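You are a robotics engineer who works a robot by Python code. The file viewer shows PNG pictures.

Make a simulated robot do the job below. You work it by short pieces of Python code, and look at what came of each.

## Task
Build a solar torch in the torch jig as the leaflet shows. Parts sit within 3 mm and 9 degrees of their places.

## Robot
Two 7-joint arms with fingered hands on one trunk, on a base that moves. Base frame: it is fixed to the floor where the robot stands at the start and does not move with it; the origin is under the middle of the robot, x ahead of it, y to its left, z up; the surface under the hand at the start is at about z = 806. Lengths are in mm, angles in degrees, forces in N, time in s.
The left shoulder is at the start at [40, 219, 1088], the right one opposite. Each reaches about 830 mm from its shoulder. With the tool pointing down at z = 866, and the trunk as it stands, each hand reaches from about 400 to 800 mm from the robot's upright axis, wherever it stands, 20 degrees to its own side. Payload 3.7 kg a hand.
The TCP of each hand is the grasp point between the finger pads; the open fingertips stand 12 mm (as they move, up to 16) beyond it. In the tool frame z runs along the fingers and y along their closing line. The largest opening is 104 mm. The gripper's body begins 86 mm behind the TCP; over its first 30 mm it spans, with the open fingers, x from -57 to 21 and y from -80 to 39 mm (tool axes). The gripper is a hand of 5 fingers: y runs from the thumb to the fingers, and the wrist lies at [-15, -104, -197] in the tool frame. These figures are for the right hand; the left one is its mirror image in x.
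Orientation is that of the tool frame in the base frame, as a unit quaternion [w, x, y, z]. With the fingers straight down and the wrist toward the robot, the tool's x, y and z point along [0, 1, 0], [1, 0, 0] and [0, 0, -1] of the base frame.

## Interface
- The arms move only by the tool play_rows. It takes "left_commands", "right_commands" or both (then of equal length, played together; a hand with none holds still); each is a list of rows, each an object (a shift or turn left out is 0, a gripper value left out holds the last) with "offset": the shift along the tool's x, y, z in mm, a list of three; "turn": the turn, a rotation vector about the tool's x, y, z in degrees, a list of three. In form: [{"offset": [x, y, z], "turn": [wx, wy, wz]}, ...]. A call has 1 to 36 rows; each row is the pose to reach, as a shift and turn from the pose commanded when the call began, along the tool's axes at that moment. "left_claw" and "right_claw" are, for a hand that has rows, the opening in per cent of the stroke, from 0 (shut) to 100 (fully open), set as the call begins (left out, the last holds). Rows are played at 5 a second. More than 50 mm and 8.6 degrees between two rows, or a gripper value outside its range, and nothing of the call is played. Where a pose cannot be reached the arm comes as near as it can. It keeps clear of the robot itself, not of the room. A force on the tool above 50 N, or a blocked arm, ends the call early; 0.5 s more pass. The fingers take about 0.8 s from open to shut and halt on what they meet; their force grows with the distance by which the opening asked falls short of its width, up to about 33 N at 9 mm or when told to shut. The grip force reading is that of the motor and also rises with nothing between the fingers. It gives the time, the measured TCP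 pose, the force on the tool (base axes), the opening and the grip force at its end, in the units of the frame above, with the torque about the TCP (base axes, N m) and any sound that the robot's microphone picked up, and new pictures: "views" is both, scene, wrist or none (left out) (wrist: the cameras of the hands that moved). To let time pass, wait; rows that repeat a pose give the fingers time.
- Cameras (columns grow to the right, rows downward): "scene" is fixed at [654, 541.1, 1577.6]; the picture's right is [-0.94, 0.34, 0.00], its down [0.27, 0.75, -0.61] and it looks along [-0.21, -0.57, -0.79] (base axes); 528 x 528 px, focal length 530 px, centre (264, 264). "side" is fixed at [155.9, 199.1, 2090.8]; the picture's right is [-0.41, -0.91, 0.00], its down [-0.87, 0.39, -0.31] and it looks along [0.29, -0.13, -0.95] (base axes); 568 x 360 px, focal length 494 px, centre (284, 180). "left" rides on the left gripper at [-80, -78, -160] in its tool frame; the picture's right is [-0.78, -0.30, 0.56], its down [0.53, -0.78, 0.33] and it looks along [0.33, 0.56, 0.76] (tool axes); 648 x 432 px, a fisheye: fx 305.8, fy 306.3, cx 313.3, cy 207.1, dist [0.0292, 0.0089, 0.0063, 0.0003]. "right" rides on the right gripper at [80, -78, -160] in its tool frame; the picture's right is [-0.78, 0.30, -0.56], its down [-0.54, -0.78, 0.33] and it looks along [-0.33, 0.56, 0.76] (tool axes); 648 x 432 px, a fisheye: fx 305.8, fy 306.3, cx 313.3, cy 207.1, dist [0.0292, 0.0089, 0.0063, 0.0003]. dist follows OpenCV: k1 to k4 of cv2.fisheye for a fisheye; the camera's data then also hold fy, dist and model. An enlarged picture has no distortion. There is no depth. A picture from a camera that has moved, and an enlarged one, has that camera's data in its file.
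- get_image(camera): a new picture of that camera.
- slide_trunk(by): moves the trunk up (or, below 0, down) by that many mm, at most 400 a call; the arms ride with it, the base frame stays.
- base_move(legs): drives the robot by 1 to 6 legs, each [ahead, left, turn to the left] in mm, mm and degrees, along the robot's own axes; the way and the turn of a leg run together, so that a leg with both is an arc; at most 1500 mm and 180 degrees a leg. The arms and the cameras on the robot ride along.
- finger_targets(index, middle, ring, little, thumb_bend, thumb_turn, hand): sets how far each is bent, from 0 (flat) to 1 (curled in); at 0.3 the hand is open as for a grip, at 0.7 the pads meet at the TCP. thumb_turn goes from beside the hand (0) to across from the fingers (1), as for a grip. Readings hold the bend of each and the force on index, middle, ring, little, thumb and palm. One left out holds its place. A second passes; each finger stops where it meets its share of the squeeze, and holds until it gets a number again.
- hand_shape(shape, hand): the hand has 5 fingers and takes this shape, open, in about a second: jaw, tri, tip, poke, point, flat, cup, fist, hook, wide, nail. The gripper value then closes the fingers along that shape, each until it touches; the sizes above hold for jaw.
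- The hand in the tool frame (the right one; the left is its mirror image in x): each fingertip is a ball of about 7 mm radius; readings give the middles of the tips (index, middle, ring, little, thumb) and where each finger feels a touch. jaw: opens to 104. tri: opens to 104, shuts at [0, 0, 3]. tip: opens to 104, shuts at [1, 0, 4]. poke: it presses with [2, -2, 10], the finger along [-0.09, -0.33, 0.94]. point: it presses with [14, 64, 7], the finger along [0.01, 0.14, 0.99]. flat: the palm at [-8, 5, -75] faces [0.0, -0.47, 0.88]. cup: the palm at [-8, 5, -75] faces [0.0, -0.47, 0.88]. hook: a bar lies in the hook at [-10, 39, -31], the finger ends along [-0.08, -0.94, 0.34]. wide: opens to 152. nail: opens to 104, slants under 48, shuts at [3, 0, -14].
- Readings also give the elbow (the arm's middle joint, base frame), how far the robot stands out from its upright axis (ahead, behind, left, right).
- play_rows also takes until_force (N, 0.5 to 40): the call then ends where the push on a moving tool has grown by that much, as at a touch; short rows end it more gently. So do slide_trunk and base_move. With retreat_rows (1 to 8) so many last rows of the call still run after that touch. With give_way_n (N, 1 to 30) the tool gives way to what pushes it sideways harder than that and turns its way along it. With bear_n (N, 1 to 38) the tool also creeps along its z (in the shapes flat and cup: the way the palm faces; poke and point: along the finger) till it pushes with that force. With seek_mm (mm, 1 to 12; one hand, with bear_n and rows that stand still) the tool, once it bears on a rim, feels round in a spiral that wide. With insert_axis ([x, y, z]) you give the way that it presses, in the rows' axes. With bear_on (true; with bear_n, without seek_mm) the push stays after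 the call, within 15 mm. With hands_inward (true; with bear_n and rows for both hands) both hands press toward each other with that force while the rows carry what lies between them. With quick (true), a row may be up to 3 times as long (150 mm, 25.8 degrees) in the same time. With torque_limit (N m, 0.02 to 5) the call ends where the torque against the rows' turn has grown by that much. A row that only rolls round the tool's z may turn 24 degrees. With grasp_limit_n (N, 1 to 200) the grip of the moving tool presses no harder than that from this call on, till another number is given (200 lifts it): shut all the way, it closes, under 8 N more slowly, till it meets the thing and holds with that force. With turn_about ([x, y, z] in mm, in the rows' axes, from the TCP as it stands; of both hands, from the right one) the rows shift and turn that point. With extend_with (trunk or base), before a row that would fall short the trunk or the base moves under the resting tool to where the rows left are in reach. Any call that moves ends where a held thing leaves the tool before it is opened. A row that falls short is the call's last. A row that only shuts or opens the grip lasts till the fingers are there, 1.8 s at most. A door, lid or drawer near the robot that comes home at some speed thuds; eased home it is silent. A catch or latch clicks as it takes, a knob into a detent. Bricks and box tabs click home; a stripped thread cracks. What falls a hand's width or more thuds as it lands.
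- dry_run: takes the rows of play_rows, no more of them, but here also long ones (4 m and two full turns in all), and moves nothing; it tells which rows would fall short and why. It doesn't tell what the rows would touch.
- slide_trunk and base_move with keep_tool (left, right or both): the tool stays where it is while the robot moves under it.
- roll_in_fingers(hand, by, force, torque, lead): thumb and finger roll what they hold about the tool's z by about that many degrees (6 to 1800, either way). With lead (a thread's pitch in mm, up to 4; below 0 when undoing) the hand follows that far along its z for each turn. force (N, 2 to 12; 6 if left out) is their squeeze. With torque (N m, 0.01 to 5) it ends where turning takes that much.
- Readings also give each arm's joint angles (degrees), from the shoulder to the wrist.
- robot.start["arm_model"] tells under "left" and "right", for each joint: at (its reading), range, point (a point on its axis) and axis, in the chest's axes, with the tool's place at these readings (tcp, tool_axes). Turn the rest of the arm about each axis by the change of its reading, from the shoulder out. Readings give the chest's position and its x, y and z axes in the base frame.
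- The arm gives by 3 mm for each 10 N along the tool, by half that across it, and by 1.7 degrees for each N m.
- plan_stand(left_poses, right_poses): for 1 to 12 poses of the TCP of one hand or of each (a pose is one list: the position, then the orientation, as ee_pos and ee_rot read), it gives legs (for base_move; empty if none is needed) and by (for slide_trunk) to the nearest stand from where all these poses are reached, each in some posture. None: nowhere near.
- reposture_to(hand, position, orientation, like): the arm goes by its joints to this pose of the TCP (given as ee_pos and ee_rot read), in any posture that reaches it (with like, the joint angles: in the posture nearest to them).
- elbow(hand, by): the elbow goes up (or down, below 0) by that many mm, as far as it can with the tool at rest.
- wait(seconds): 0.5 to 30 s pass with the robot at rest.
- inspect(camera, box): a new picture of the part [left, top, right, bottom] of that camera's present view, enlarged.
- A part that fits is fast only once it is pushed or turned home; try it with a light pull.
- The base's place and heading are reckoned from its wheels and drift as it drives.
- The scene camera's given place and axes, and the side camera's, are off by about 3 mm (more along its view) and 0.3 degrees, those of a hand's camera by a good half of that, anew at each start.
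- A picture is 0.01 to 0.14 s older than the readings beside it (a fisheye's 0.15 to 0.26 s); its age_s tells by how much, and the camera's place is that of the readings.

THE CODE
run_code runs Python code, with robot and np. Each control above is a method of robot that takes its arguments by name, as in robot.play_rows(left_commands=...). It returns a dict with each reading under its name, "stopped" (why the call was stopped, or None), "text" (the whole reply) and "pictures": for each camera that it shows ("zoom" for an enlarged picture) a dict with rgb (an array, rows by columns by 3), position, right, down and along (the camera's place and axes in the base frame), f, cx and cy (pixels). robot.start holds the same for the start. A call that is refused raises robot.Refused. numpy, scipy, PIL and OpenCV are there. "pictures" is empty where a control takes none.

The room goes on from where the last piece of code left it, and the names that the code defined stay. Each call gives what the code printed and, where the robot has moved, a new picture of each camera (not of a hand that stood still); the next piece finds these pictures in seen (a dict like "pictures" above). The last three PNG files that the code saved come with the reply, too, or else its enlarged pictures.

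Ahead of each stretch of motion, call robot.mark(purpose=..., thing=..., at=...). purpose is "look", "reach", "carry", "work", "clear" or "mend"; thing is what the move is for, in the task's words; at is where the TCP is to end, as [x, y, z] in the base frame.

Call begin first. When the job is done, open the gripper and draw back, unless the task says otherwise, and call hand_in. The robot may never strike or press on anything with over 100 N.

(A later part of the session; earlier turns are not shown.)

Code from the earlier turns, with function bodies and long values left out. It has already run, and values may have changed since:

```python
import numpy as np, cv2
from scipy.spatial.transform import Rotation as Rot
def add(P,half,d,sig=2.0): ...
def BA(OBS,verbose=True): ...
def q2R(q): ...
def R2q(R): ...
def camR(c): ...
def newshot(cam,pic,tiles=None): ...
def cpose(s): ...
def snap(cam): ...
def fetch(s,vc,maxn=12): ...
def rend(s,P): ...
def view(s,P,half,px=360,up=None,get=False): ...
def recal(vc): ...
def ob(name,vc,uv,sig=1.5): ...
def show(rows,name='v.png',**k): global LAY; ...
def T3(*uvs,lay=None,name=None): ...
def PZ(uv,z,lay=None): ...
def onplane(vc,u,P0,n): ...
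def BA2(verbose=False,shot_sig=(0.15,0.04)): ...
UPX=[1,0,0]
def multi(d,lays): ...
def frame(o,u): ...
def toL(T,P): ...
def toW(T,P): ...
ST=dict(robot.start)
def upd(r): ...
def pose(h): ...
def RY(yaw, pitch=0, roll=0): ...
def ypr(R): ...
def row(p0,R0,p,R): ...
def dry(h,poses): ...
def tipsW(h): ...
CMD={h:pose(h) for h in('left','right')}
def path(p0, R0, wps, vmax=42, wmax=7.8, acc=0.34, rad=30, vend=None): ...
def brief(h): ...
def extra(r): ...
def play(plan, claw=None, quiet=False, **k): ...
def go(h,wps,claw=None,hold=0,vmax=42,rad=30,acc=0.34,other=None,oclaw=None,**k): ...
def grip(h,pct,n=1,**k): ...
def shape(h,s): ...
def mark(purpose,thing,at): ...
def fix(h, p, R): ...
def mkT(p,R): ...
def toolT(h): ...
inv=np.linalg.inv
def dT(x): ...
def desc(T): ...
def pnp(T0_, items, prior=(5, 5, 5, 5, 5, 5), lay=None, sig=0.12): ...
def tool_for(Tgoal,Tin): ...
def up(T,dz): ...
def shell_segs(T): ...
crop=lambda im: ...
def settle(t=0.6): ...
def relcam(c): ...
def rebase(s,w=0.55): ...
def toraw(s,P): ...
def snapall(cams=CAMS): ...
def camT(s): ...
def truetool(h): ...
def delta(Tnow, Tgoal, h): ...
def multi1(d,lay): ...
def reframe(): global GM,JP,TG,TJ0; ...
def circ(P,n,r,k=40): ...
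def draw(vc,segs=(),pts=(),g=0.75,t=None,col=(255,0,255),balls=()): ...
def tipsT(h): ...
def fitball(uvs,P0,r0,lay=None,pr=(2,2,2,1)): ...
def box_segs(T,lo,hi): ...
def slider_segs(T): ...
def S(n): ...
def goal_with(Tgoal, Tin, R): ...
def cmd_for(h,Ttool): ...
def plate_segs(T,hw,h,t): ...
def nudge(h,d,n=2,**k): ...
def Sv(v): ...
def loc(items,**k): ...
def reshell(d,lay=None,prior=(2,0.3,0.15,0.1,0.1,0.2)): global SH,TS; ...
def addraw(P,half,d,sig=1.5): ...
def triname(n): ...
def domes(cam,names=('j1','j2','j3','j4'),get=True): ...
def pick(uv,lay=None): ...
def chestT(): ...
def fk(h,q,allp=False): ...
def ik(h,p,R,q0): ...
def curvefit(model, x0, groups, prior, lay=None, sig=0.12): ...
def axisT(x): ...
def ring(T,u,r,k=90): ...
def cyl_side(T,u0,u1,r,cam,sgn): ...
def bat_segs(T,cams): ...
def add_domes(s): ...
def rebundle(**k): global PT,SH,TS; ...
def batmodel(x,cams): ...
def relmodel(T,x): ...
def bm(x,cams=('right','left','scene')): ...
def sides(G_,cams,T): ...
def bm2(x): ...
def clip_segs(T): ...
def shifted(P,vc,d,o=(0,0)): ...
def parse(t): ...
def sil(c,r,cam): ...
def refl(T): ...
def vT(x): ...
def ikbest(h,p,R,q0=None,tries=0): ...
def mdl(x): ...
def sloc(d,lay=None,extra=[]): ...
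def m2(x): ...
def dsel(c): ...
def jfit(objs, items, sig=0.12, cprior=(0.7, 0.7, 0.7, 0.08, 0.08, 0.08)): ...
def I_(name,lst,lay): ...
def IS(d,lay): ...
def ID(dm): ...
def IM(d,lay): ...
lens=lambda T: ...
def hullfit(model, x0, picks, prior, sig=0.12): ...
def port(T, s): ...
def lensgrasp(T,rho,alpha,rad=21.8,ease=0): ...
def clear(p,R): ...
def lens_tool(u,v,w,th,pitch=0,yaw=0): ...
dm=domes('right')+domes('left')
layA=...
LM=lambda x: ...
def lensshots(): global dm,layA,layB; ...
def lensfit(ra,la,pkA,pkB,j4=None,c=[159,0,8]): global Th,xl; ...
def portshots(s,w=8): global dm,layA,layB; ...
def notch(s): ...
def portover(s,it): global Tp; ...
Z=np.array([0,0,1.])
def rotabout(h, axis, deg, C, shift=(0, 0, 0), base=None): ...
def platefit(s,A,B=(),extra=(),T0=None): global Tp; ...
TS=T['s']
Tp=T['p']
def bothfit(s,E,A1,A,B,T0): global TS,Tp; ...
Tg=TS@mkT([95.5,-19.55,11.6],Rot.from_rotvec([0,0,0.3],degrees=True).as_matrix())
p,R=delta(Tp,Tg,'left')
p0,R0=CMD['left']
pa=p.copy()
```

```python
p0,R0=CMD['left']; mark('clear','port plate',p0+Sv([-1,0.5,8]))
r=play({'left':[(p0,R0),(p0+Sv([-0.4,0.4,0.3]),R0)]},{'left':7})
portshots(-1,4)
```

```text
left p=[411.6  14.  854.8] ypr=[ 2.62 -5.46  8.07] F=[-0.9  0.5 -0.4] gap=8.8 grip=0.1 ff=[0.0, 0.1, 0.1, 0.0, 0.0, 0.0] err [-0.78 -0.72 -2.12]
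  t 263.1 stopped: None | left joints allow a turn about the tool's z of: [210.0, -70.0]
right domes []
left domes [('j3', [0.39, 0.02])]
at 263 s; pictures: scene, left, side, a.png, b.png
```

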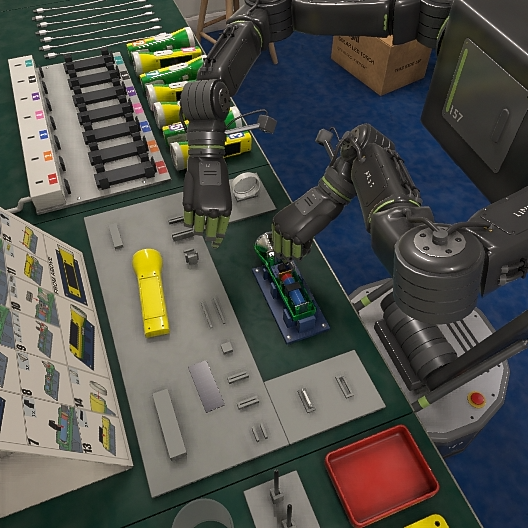

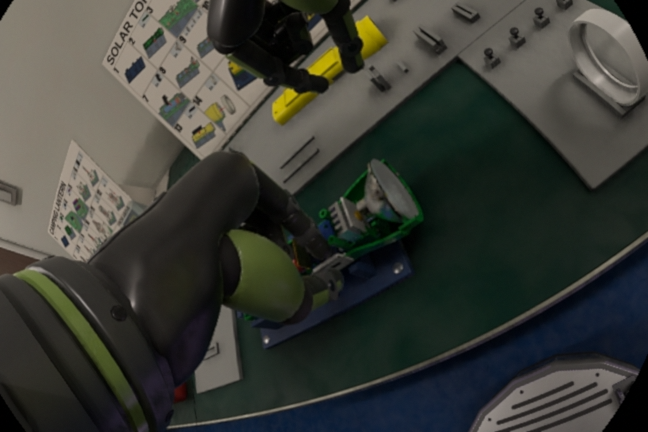

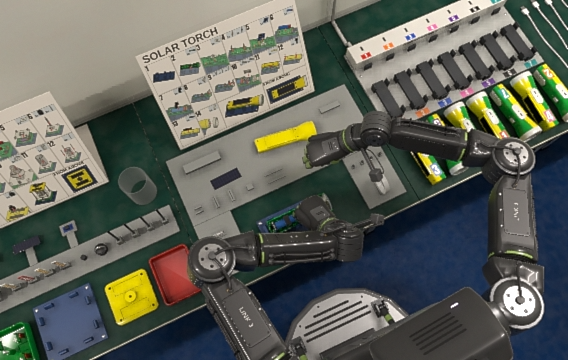

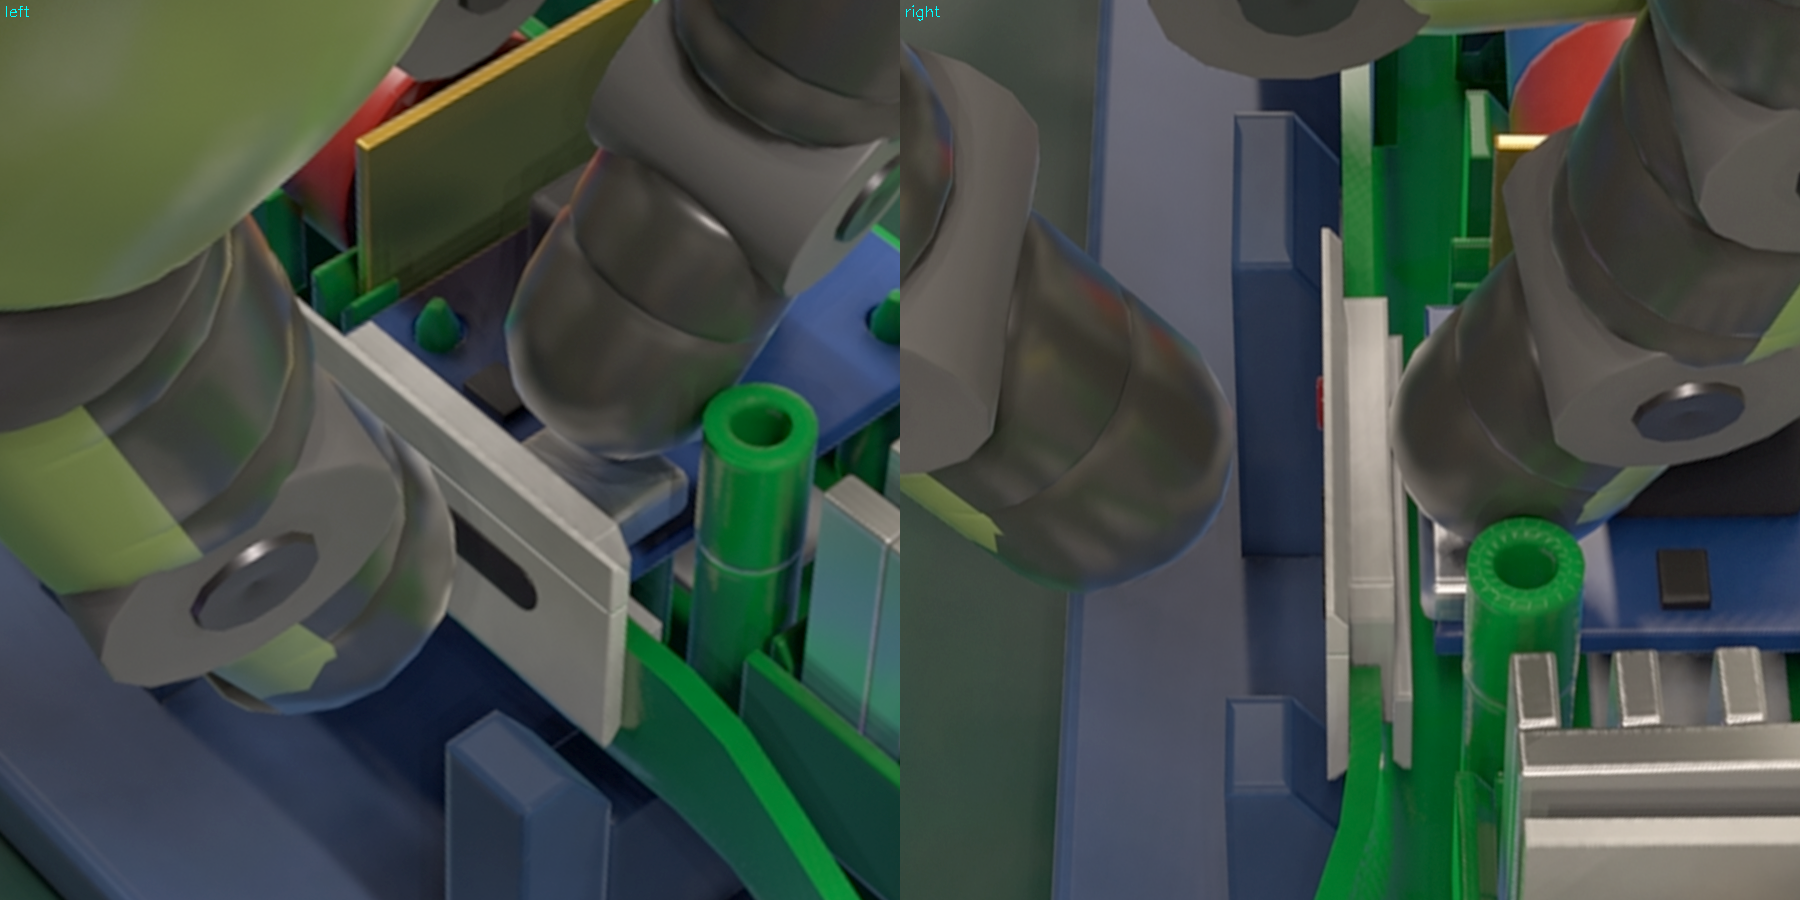

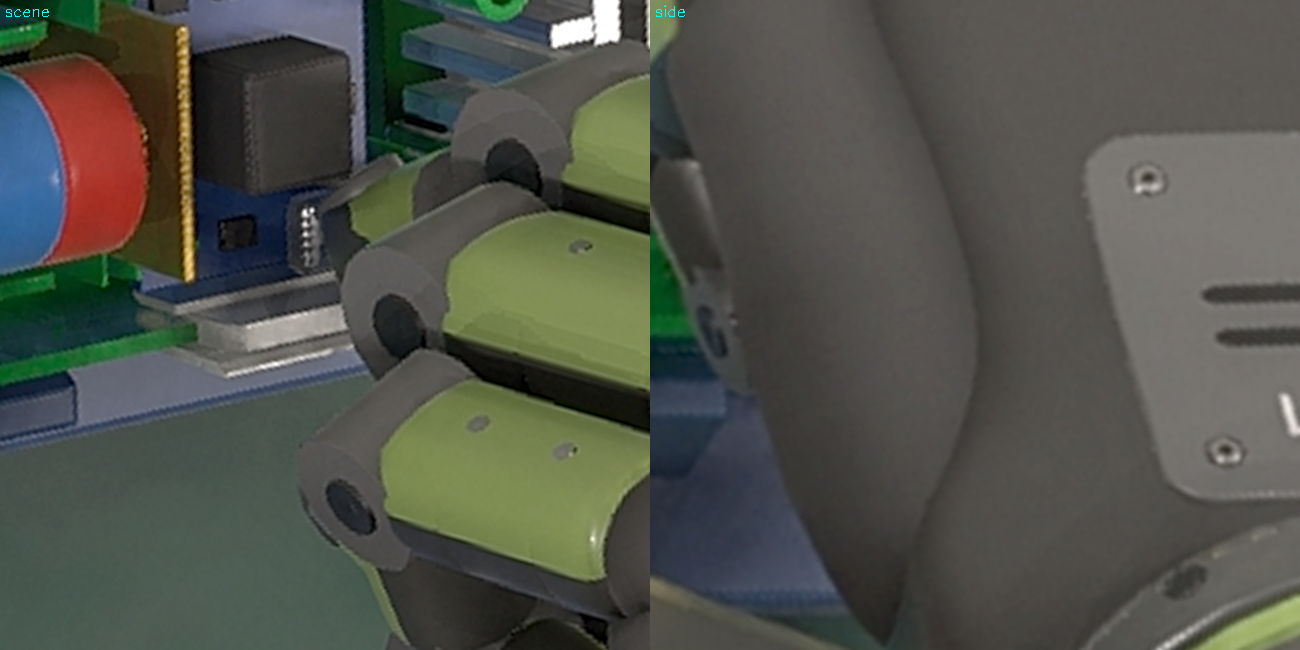

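```python
layE=show([[view('scene',toW(TS,[78,0,0]),100,950,UPX,get=True),view('right',toW(TS,[100,0,0]),70,950,Z,get=True)]],'c.png')
layF=show([[view('scene',toW(TS,[-5,0,-5]),32,800,UPX,get=True),view('side',toW(TS,[-5,0,-5]),32,800,UPX,get=True)]],'b.png')
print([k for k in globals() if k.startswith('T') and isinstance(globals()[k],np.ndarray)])
```

```text
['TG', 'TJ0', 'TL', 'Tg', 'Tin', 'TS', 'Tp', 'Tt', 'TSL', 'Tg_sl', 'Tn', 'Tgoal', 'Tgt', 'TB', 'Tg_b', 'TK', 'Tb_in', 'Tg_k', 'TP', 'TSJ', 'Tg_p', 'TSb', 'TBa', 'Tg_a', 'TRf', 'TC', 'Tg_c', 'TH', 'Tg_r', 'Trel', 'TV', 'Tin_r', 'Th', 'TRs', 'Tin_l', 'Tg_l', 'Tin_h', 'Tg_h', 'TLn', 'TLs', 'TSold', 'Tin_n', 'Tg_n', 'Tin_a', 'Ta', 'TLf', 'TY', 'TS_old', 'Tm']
at 263 s; pictures: c.png, b.png
```

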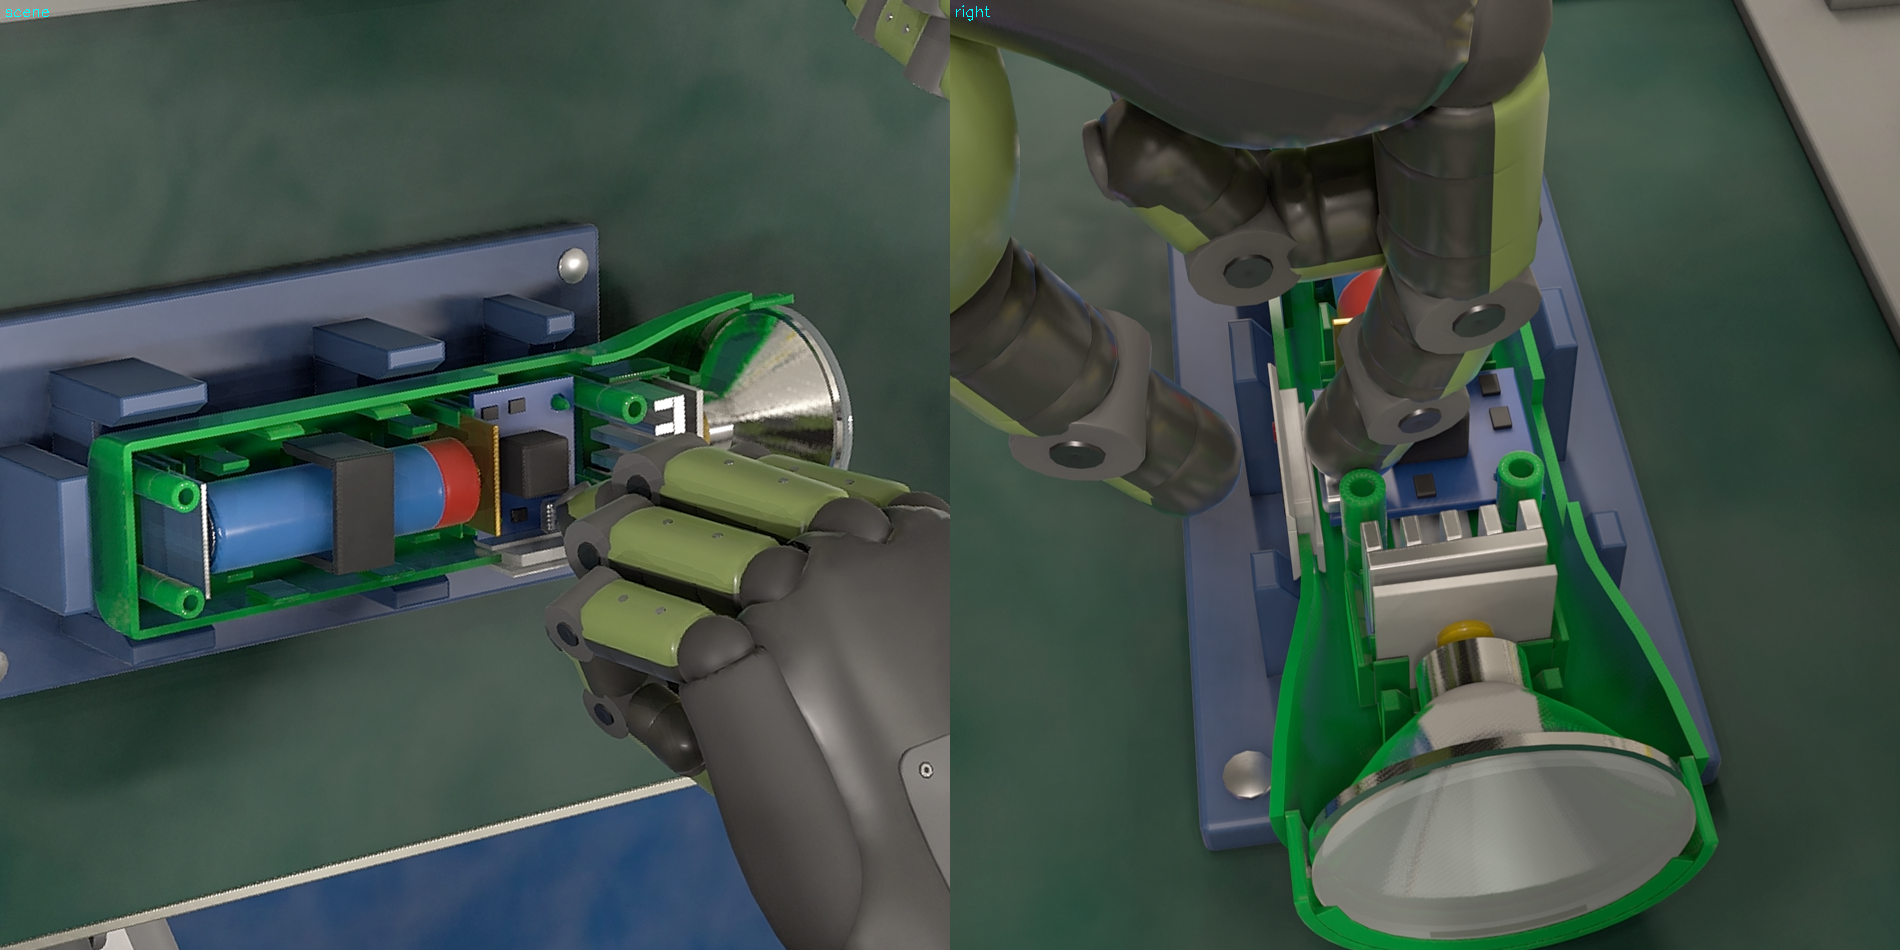

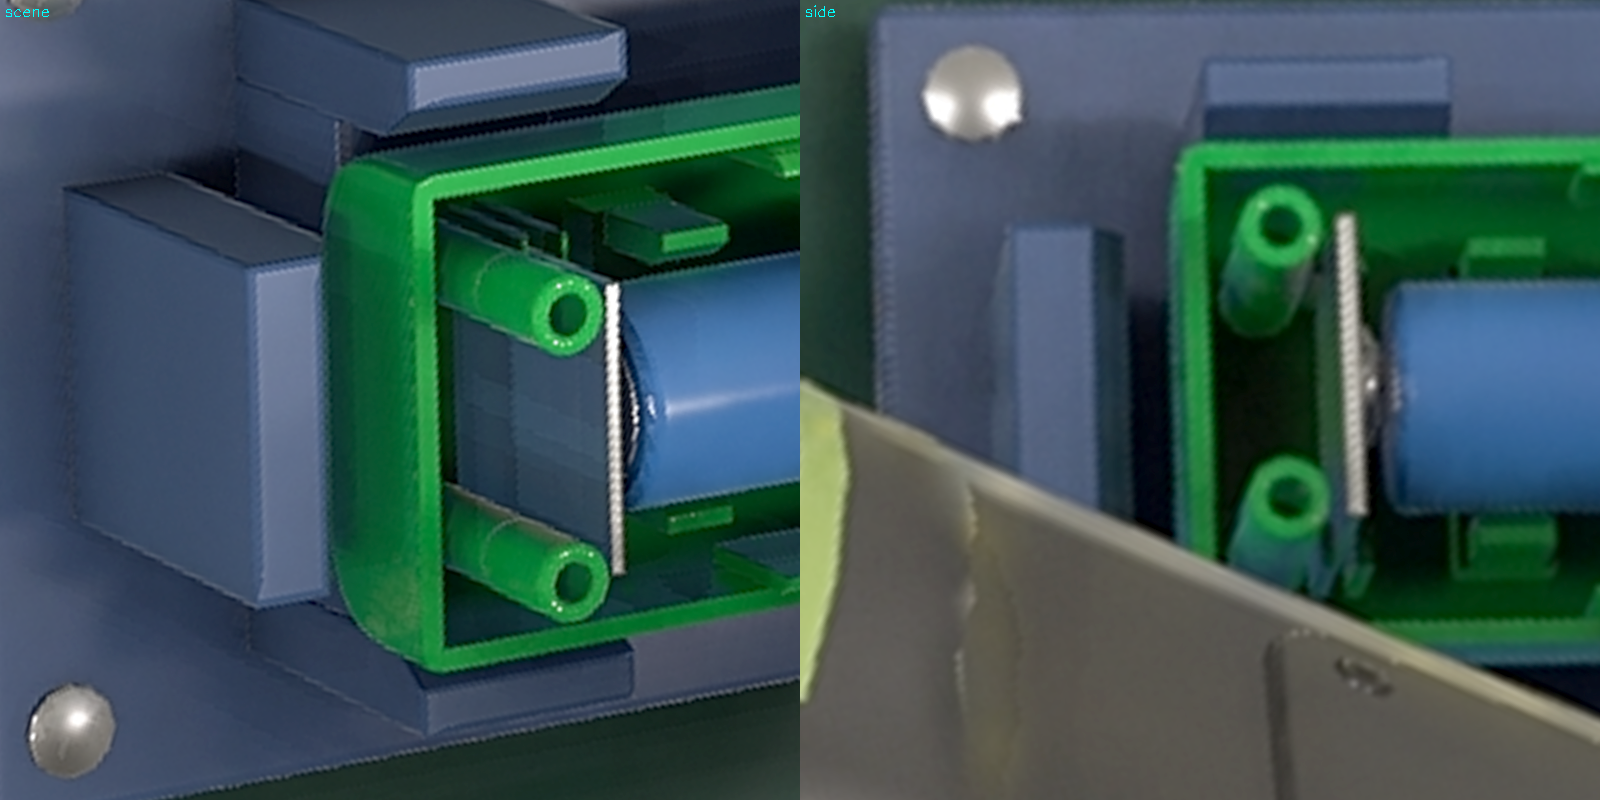

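```python
it=ID(dm)+IM({'rf':(184,495),'rn':(187,601),'ff':[(632,406),(1520,466)],'fn':(1362,486),'hf':(751,294),'tf':(792,296)},layE)+IM({'fn':[(759,424),(1526,564)]},layA)+IM({'rf':[(567,315),(1283,222)],'rn':[(574,581),(1290,497)]},layF)
TS=jfit({'s':(TS,(2,1,0.25,0.6,0.15,0.8))},it,cprior=(0.8,0.8,0.8,.08,.08,.08))['s']; print(desc(TS))
ti=tipsT('left')[0]; print(toL(TS,ti))
p0,R0=CMD['left']; d=toW(TS,[110.8,-11,12.05+6.7+1.2])-ti; print(d)
mark('mend','green shell',p0+d+Sv([-3,-0.8,-2]))
r=go('left',[(p0+[0,0.3,d[2]+0.5],R0,6),(p0+d+[0,0,0.5],R0,6),(p0+d+[0,0,-3.0],R0,1.2)],rad=3,until_force=1.8)
```

```text
shot left [ 0.03  0.08 -0.24  0.01 -0.04  0.07]
 shot right [-0.05  0.41 -0.23 -0.03 -0.01  0.02]
  s d [ 0.57 -0.68  0.08  0.18  0.08  0.82] sd [0.09 0.1  0.14 0.35 0.08 0.05]
 res [0.07 0.18 0.53 0.64 0.28 0.03 0.14 0.2  0.07 0.18 0.38 0.36 0.25 0.14]
p=[430.86 114.05 842.38] rot=[ -0.25   0.22 -88.41]
[ 99.02 -11.93  10.22]
[  1.31 -11.74   9.73]
left p=[414.2   2.9 863.4] ypr=[ 2.62 -5.46  8.07] F=[-0.3 -0.3  1.7] gap=7.1 grip=0.1 ff=[1.7, 0.0, 0.0, 0.1, 0.0, 0.1] err [ 0.5  -0.07 -0.25]
  t 265.4 stopped: stopped in row 6 (left hand): the force on the tool changed by as much as was asked; the commanded pose now lies on the row's line, as far along as the tool got | left_touch: [[-1.9, 10.1, 10.4], -, -, -, -] | left joints allow a turn about the tool's z of: [200.0, -70.0] | stopped in row 6 (left hand): the force on the tool changed by as much as was asked; the commanded pose now lies on the row's line, as far along as the tool got
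at 265 s; pictures: scene, left, side
```

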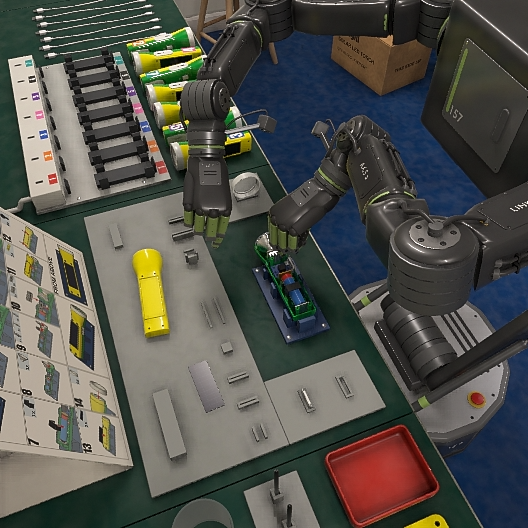

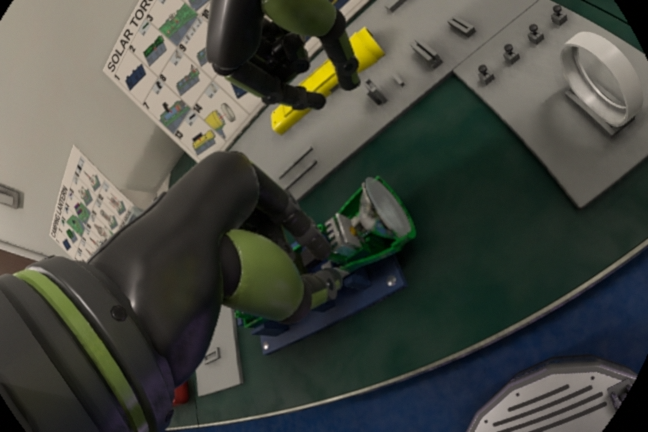

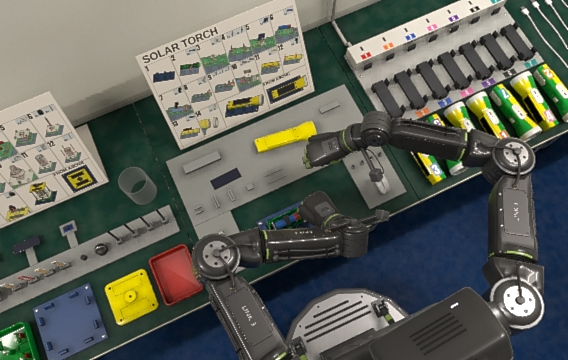

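```python
p0,R0=CMD['left']
r=play({'left':[(p0+Sv(d),R0) for d in ([-0.8,-0.2,-0.4],[-2,-0.5,-0.5],[-3.2,-0.8,-0.5],[-3.8,-0.9,-0.5])]},until_force=4)
snapall(); dm=domes('left')
layF=show([[view('scene',toW(TS,[78,0,0]),100,950,UPX,get=True),view('side',toW(TS,[-5,0,-5]),32,800,UPX,get=True)]],'b.png')
layA=show([[view('right',toW(TS,[105,-5,5]),35,900,Z,get=True),view('left',toW(TS,[105,-10,5]),30,900,Z,get=True)]],'a.png')
```

```text
left p=[412.2   4.8 864. ] ypr=[ 2.62 -5.38  8.15] F=[ 0.2 -0.7  0.6] gap=8.5 grip=0.0 ff=[1.1, 0.0, 0.0, 0.1, 0.1, 0.1] err [-0.99 -1.87  1.1 ]
  t 266.6 stopped: None | left_touch: [[-2.4, 10.9, 11.0], -, -, -, -] | left joints allow a turn about the tool's z of: [200.0, -70.0]
left domes [('j3', [-0.78, 0.91])]
at 267 s; pictures: scene, left, side, b.png, a.png
```

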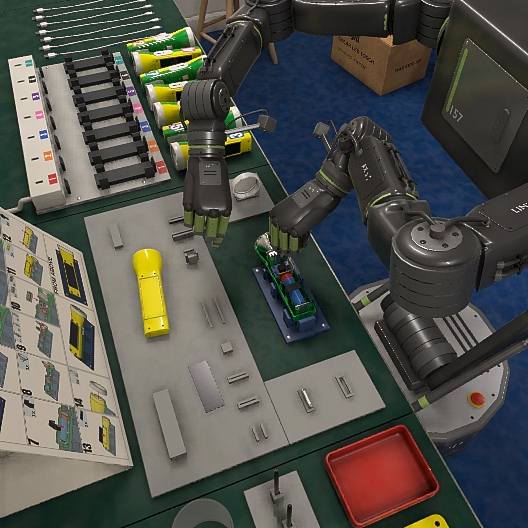

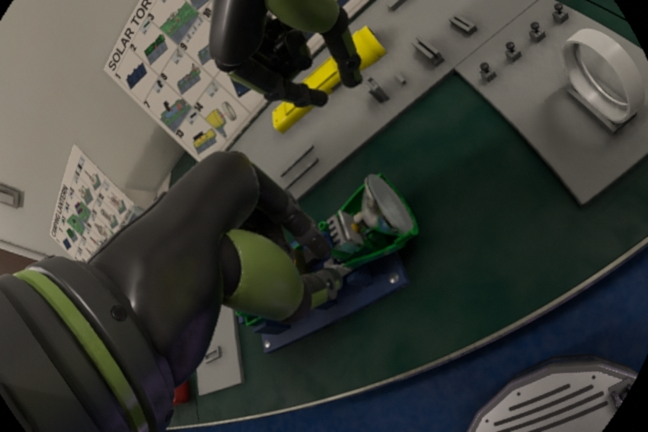

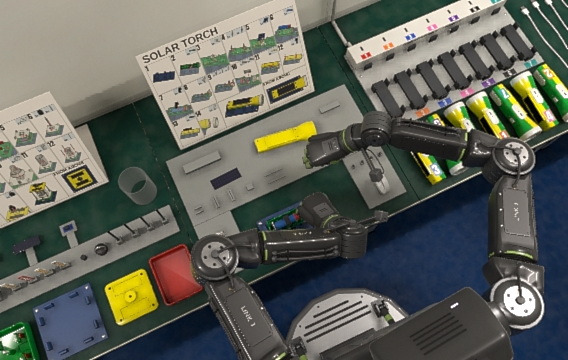

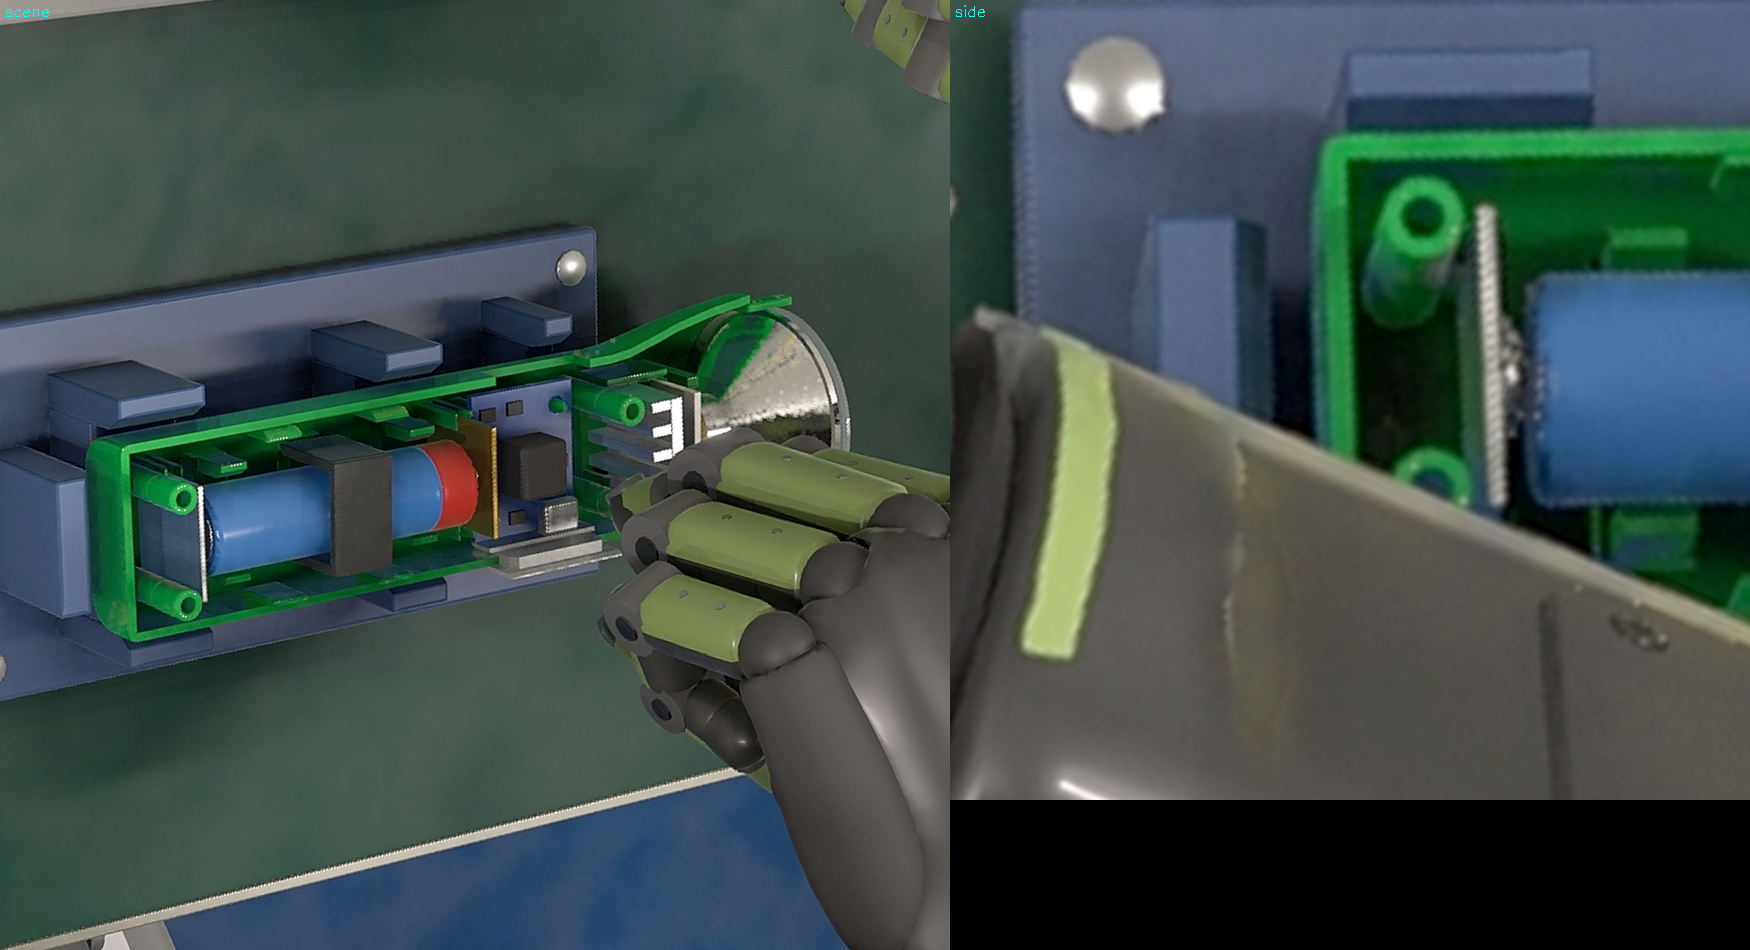

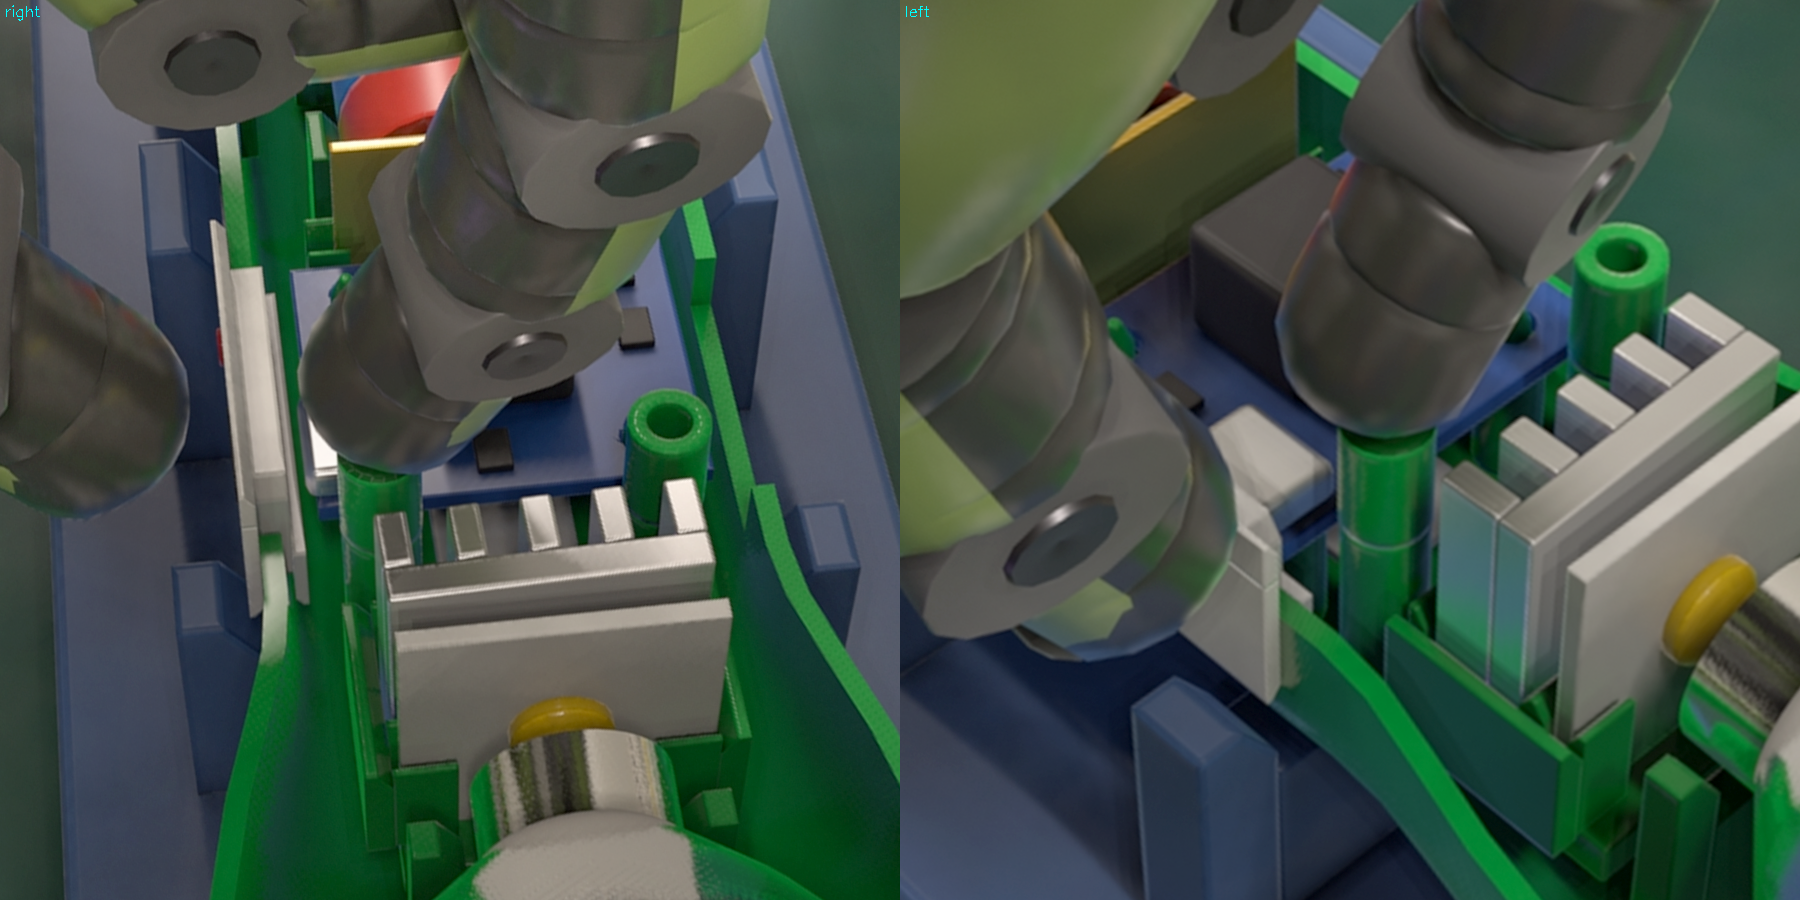

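```python
p0,R0=CMD['left']
r=play({'left':[(p0+Sv(d),R0) for d in ([0,0,-0.6],[0,-0.1,-1.0],[-0.8,-0.3,-1.1],[-1.9,-0.6,-1.1],[-3.0,-0.8,-1.1],[-3.8,-0.9,-1.1],[-3.8,-0.9,-1.1])]},until_force=7)
snapall(); dm=domes('left')
layF=show([[view('scene',toW(TS,[78,0,0]),100,950,UPX,get=True),view('side',toW(TS,[-5,0,-5]),32,800,UPX,get=True)]],'b.png')
layA=show([[view('right',toW(TS,[105,-5,5]),35,900,Z,get=True),view('left',toW(TS,[105,-10,5]),30,900,Z,get=True)]],'a.png')
```

```text
left p=[412.4   9.9 860. ] ypr=[ 2.62 -5.46  8.07] F=[0.8 1.2 0.4] gap=7.6 grip=0.1 ff=[1.2, 0.0, 0.0, 0.0, 0.0, 0.0] err [ 0.22 -0.55 -1.81]
  t 268.4 stopped: None | left_touch: [[-5.8, 10.3, 7.0], -, -, -, -] | left joints allow a turn about the tool's z of: [210.0, -70.0]
left domes [('j3', [0.42, -0.18])]
at 268 s; pictures: scene, left, side, b.png, a.png
```

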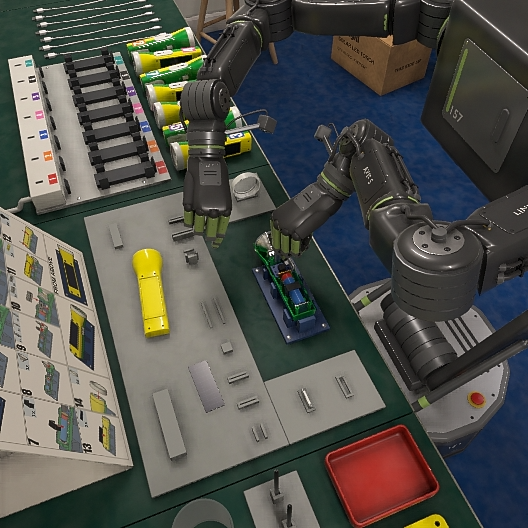

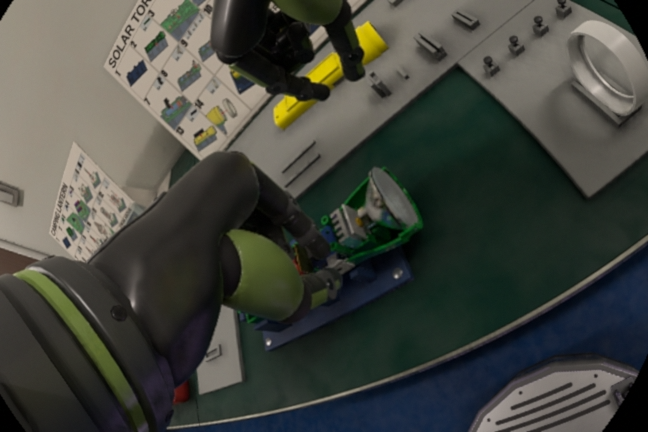

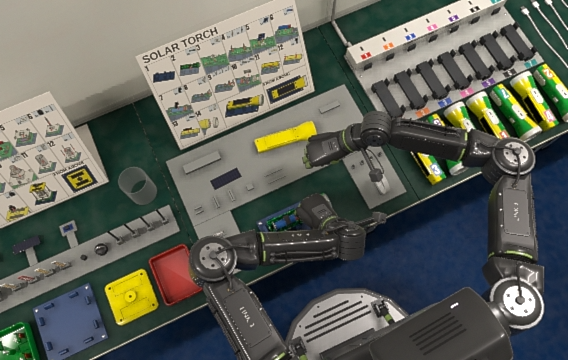

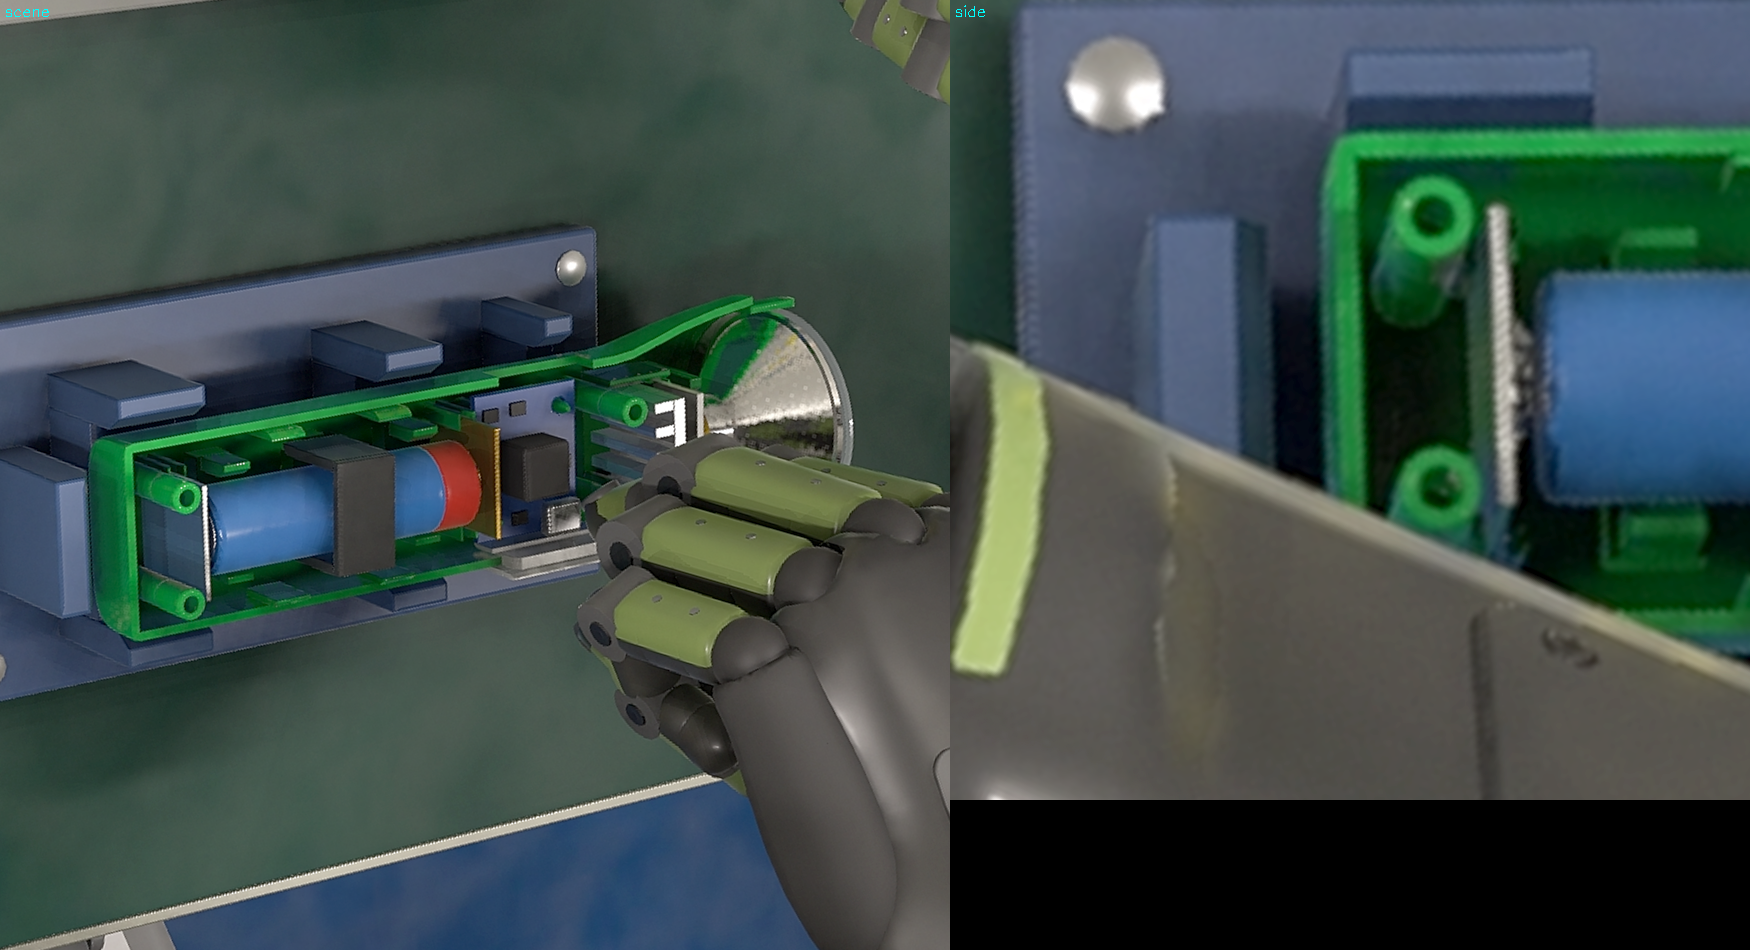

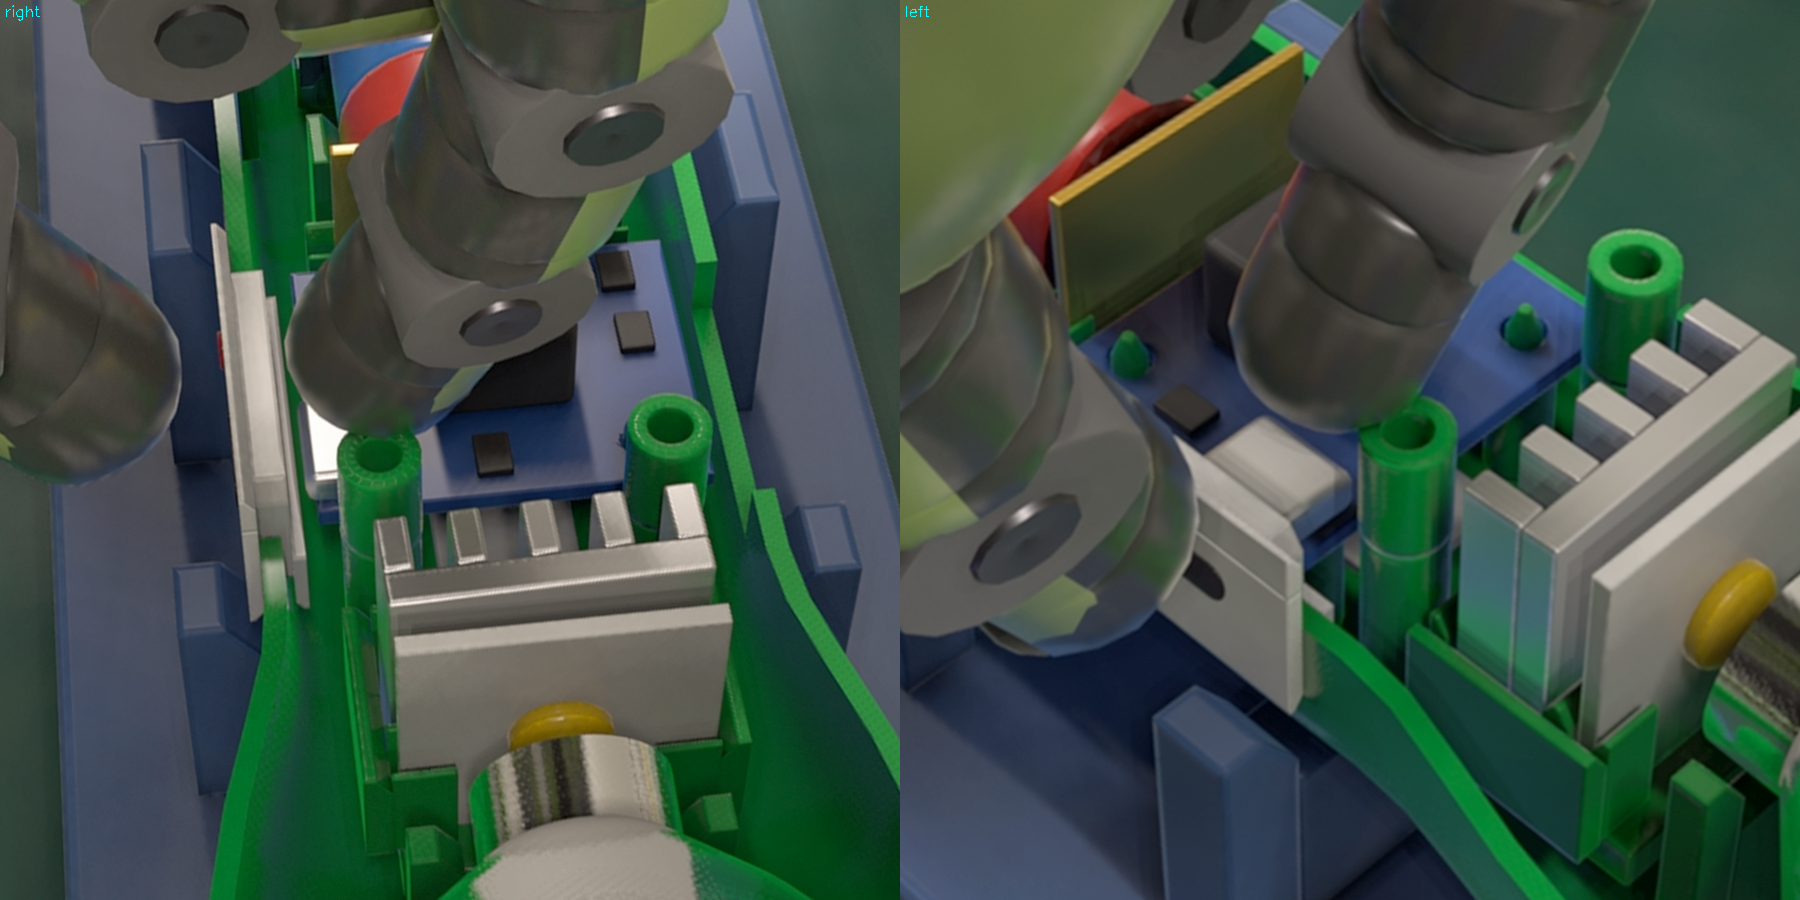

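```python
it=ID(dm)+IM({'rf':[(183,497),(1433,214)],'rn':[(186,602),(1440,487)],'ff':(633,410),'hf':(752,297),'tf':(793,299)},layF)+IM({'fn':[(378,453),(1407,430)],'ff':[(668,425),(1633,263)]},layA)
TS=jfit({'s':(TS,(2,1,0.25,0.6,0.15,0.8))},it,cprior=(0.8,0.8,0.8,.08,.08,.08))['s']; print(desc(TS))
print(toL(TS,tipsT('left')[[0,4]]),toL(TS,T3((372,345),(1335,335),lay=layA)[0]),ST['left_fingertips'])
cube=box_segs(TS,[85.8,-6,-2],[96.8,6,7.5])
show([[recal(l[2]) for l in layA]],'a.png',segs=cube,balls=[(tipsT('left')[0],6.7)]); None
```

```text
shot left [ 0.04  0.27 -0.4   0.02 -0.03  0.09]
 shot right [-0.06  0.41 -0.24 -0.01 -0.01 -0.  ]
  s d [ 0.5   0.26 -0.43  0.29 -0.21 -0.17] sd [0.11 0.1  0.18 0.33 0.09 0.05]
 res [0.07 0.32 0.36 0.41 0.32 0.28 0.17 0.14 0.07 0.12 0.07 0.11]
p=[431.13 113.56 841.95] rot=[ -0.19  -0.17 -88.58]
[[103.96 -10.25  16.36]
 [103.44 -32.79  14.55]] [103.36 -10.62  15.87] [[-1.2, 11.2, 3.3], [8.4, -4.1, -47.2], [24.8, -6.9, -55.2], [36.3, -8.2, -62.1], [-0.2, -11.4, 3.1]]
at 268 s; pictures: a.png
```

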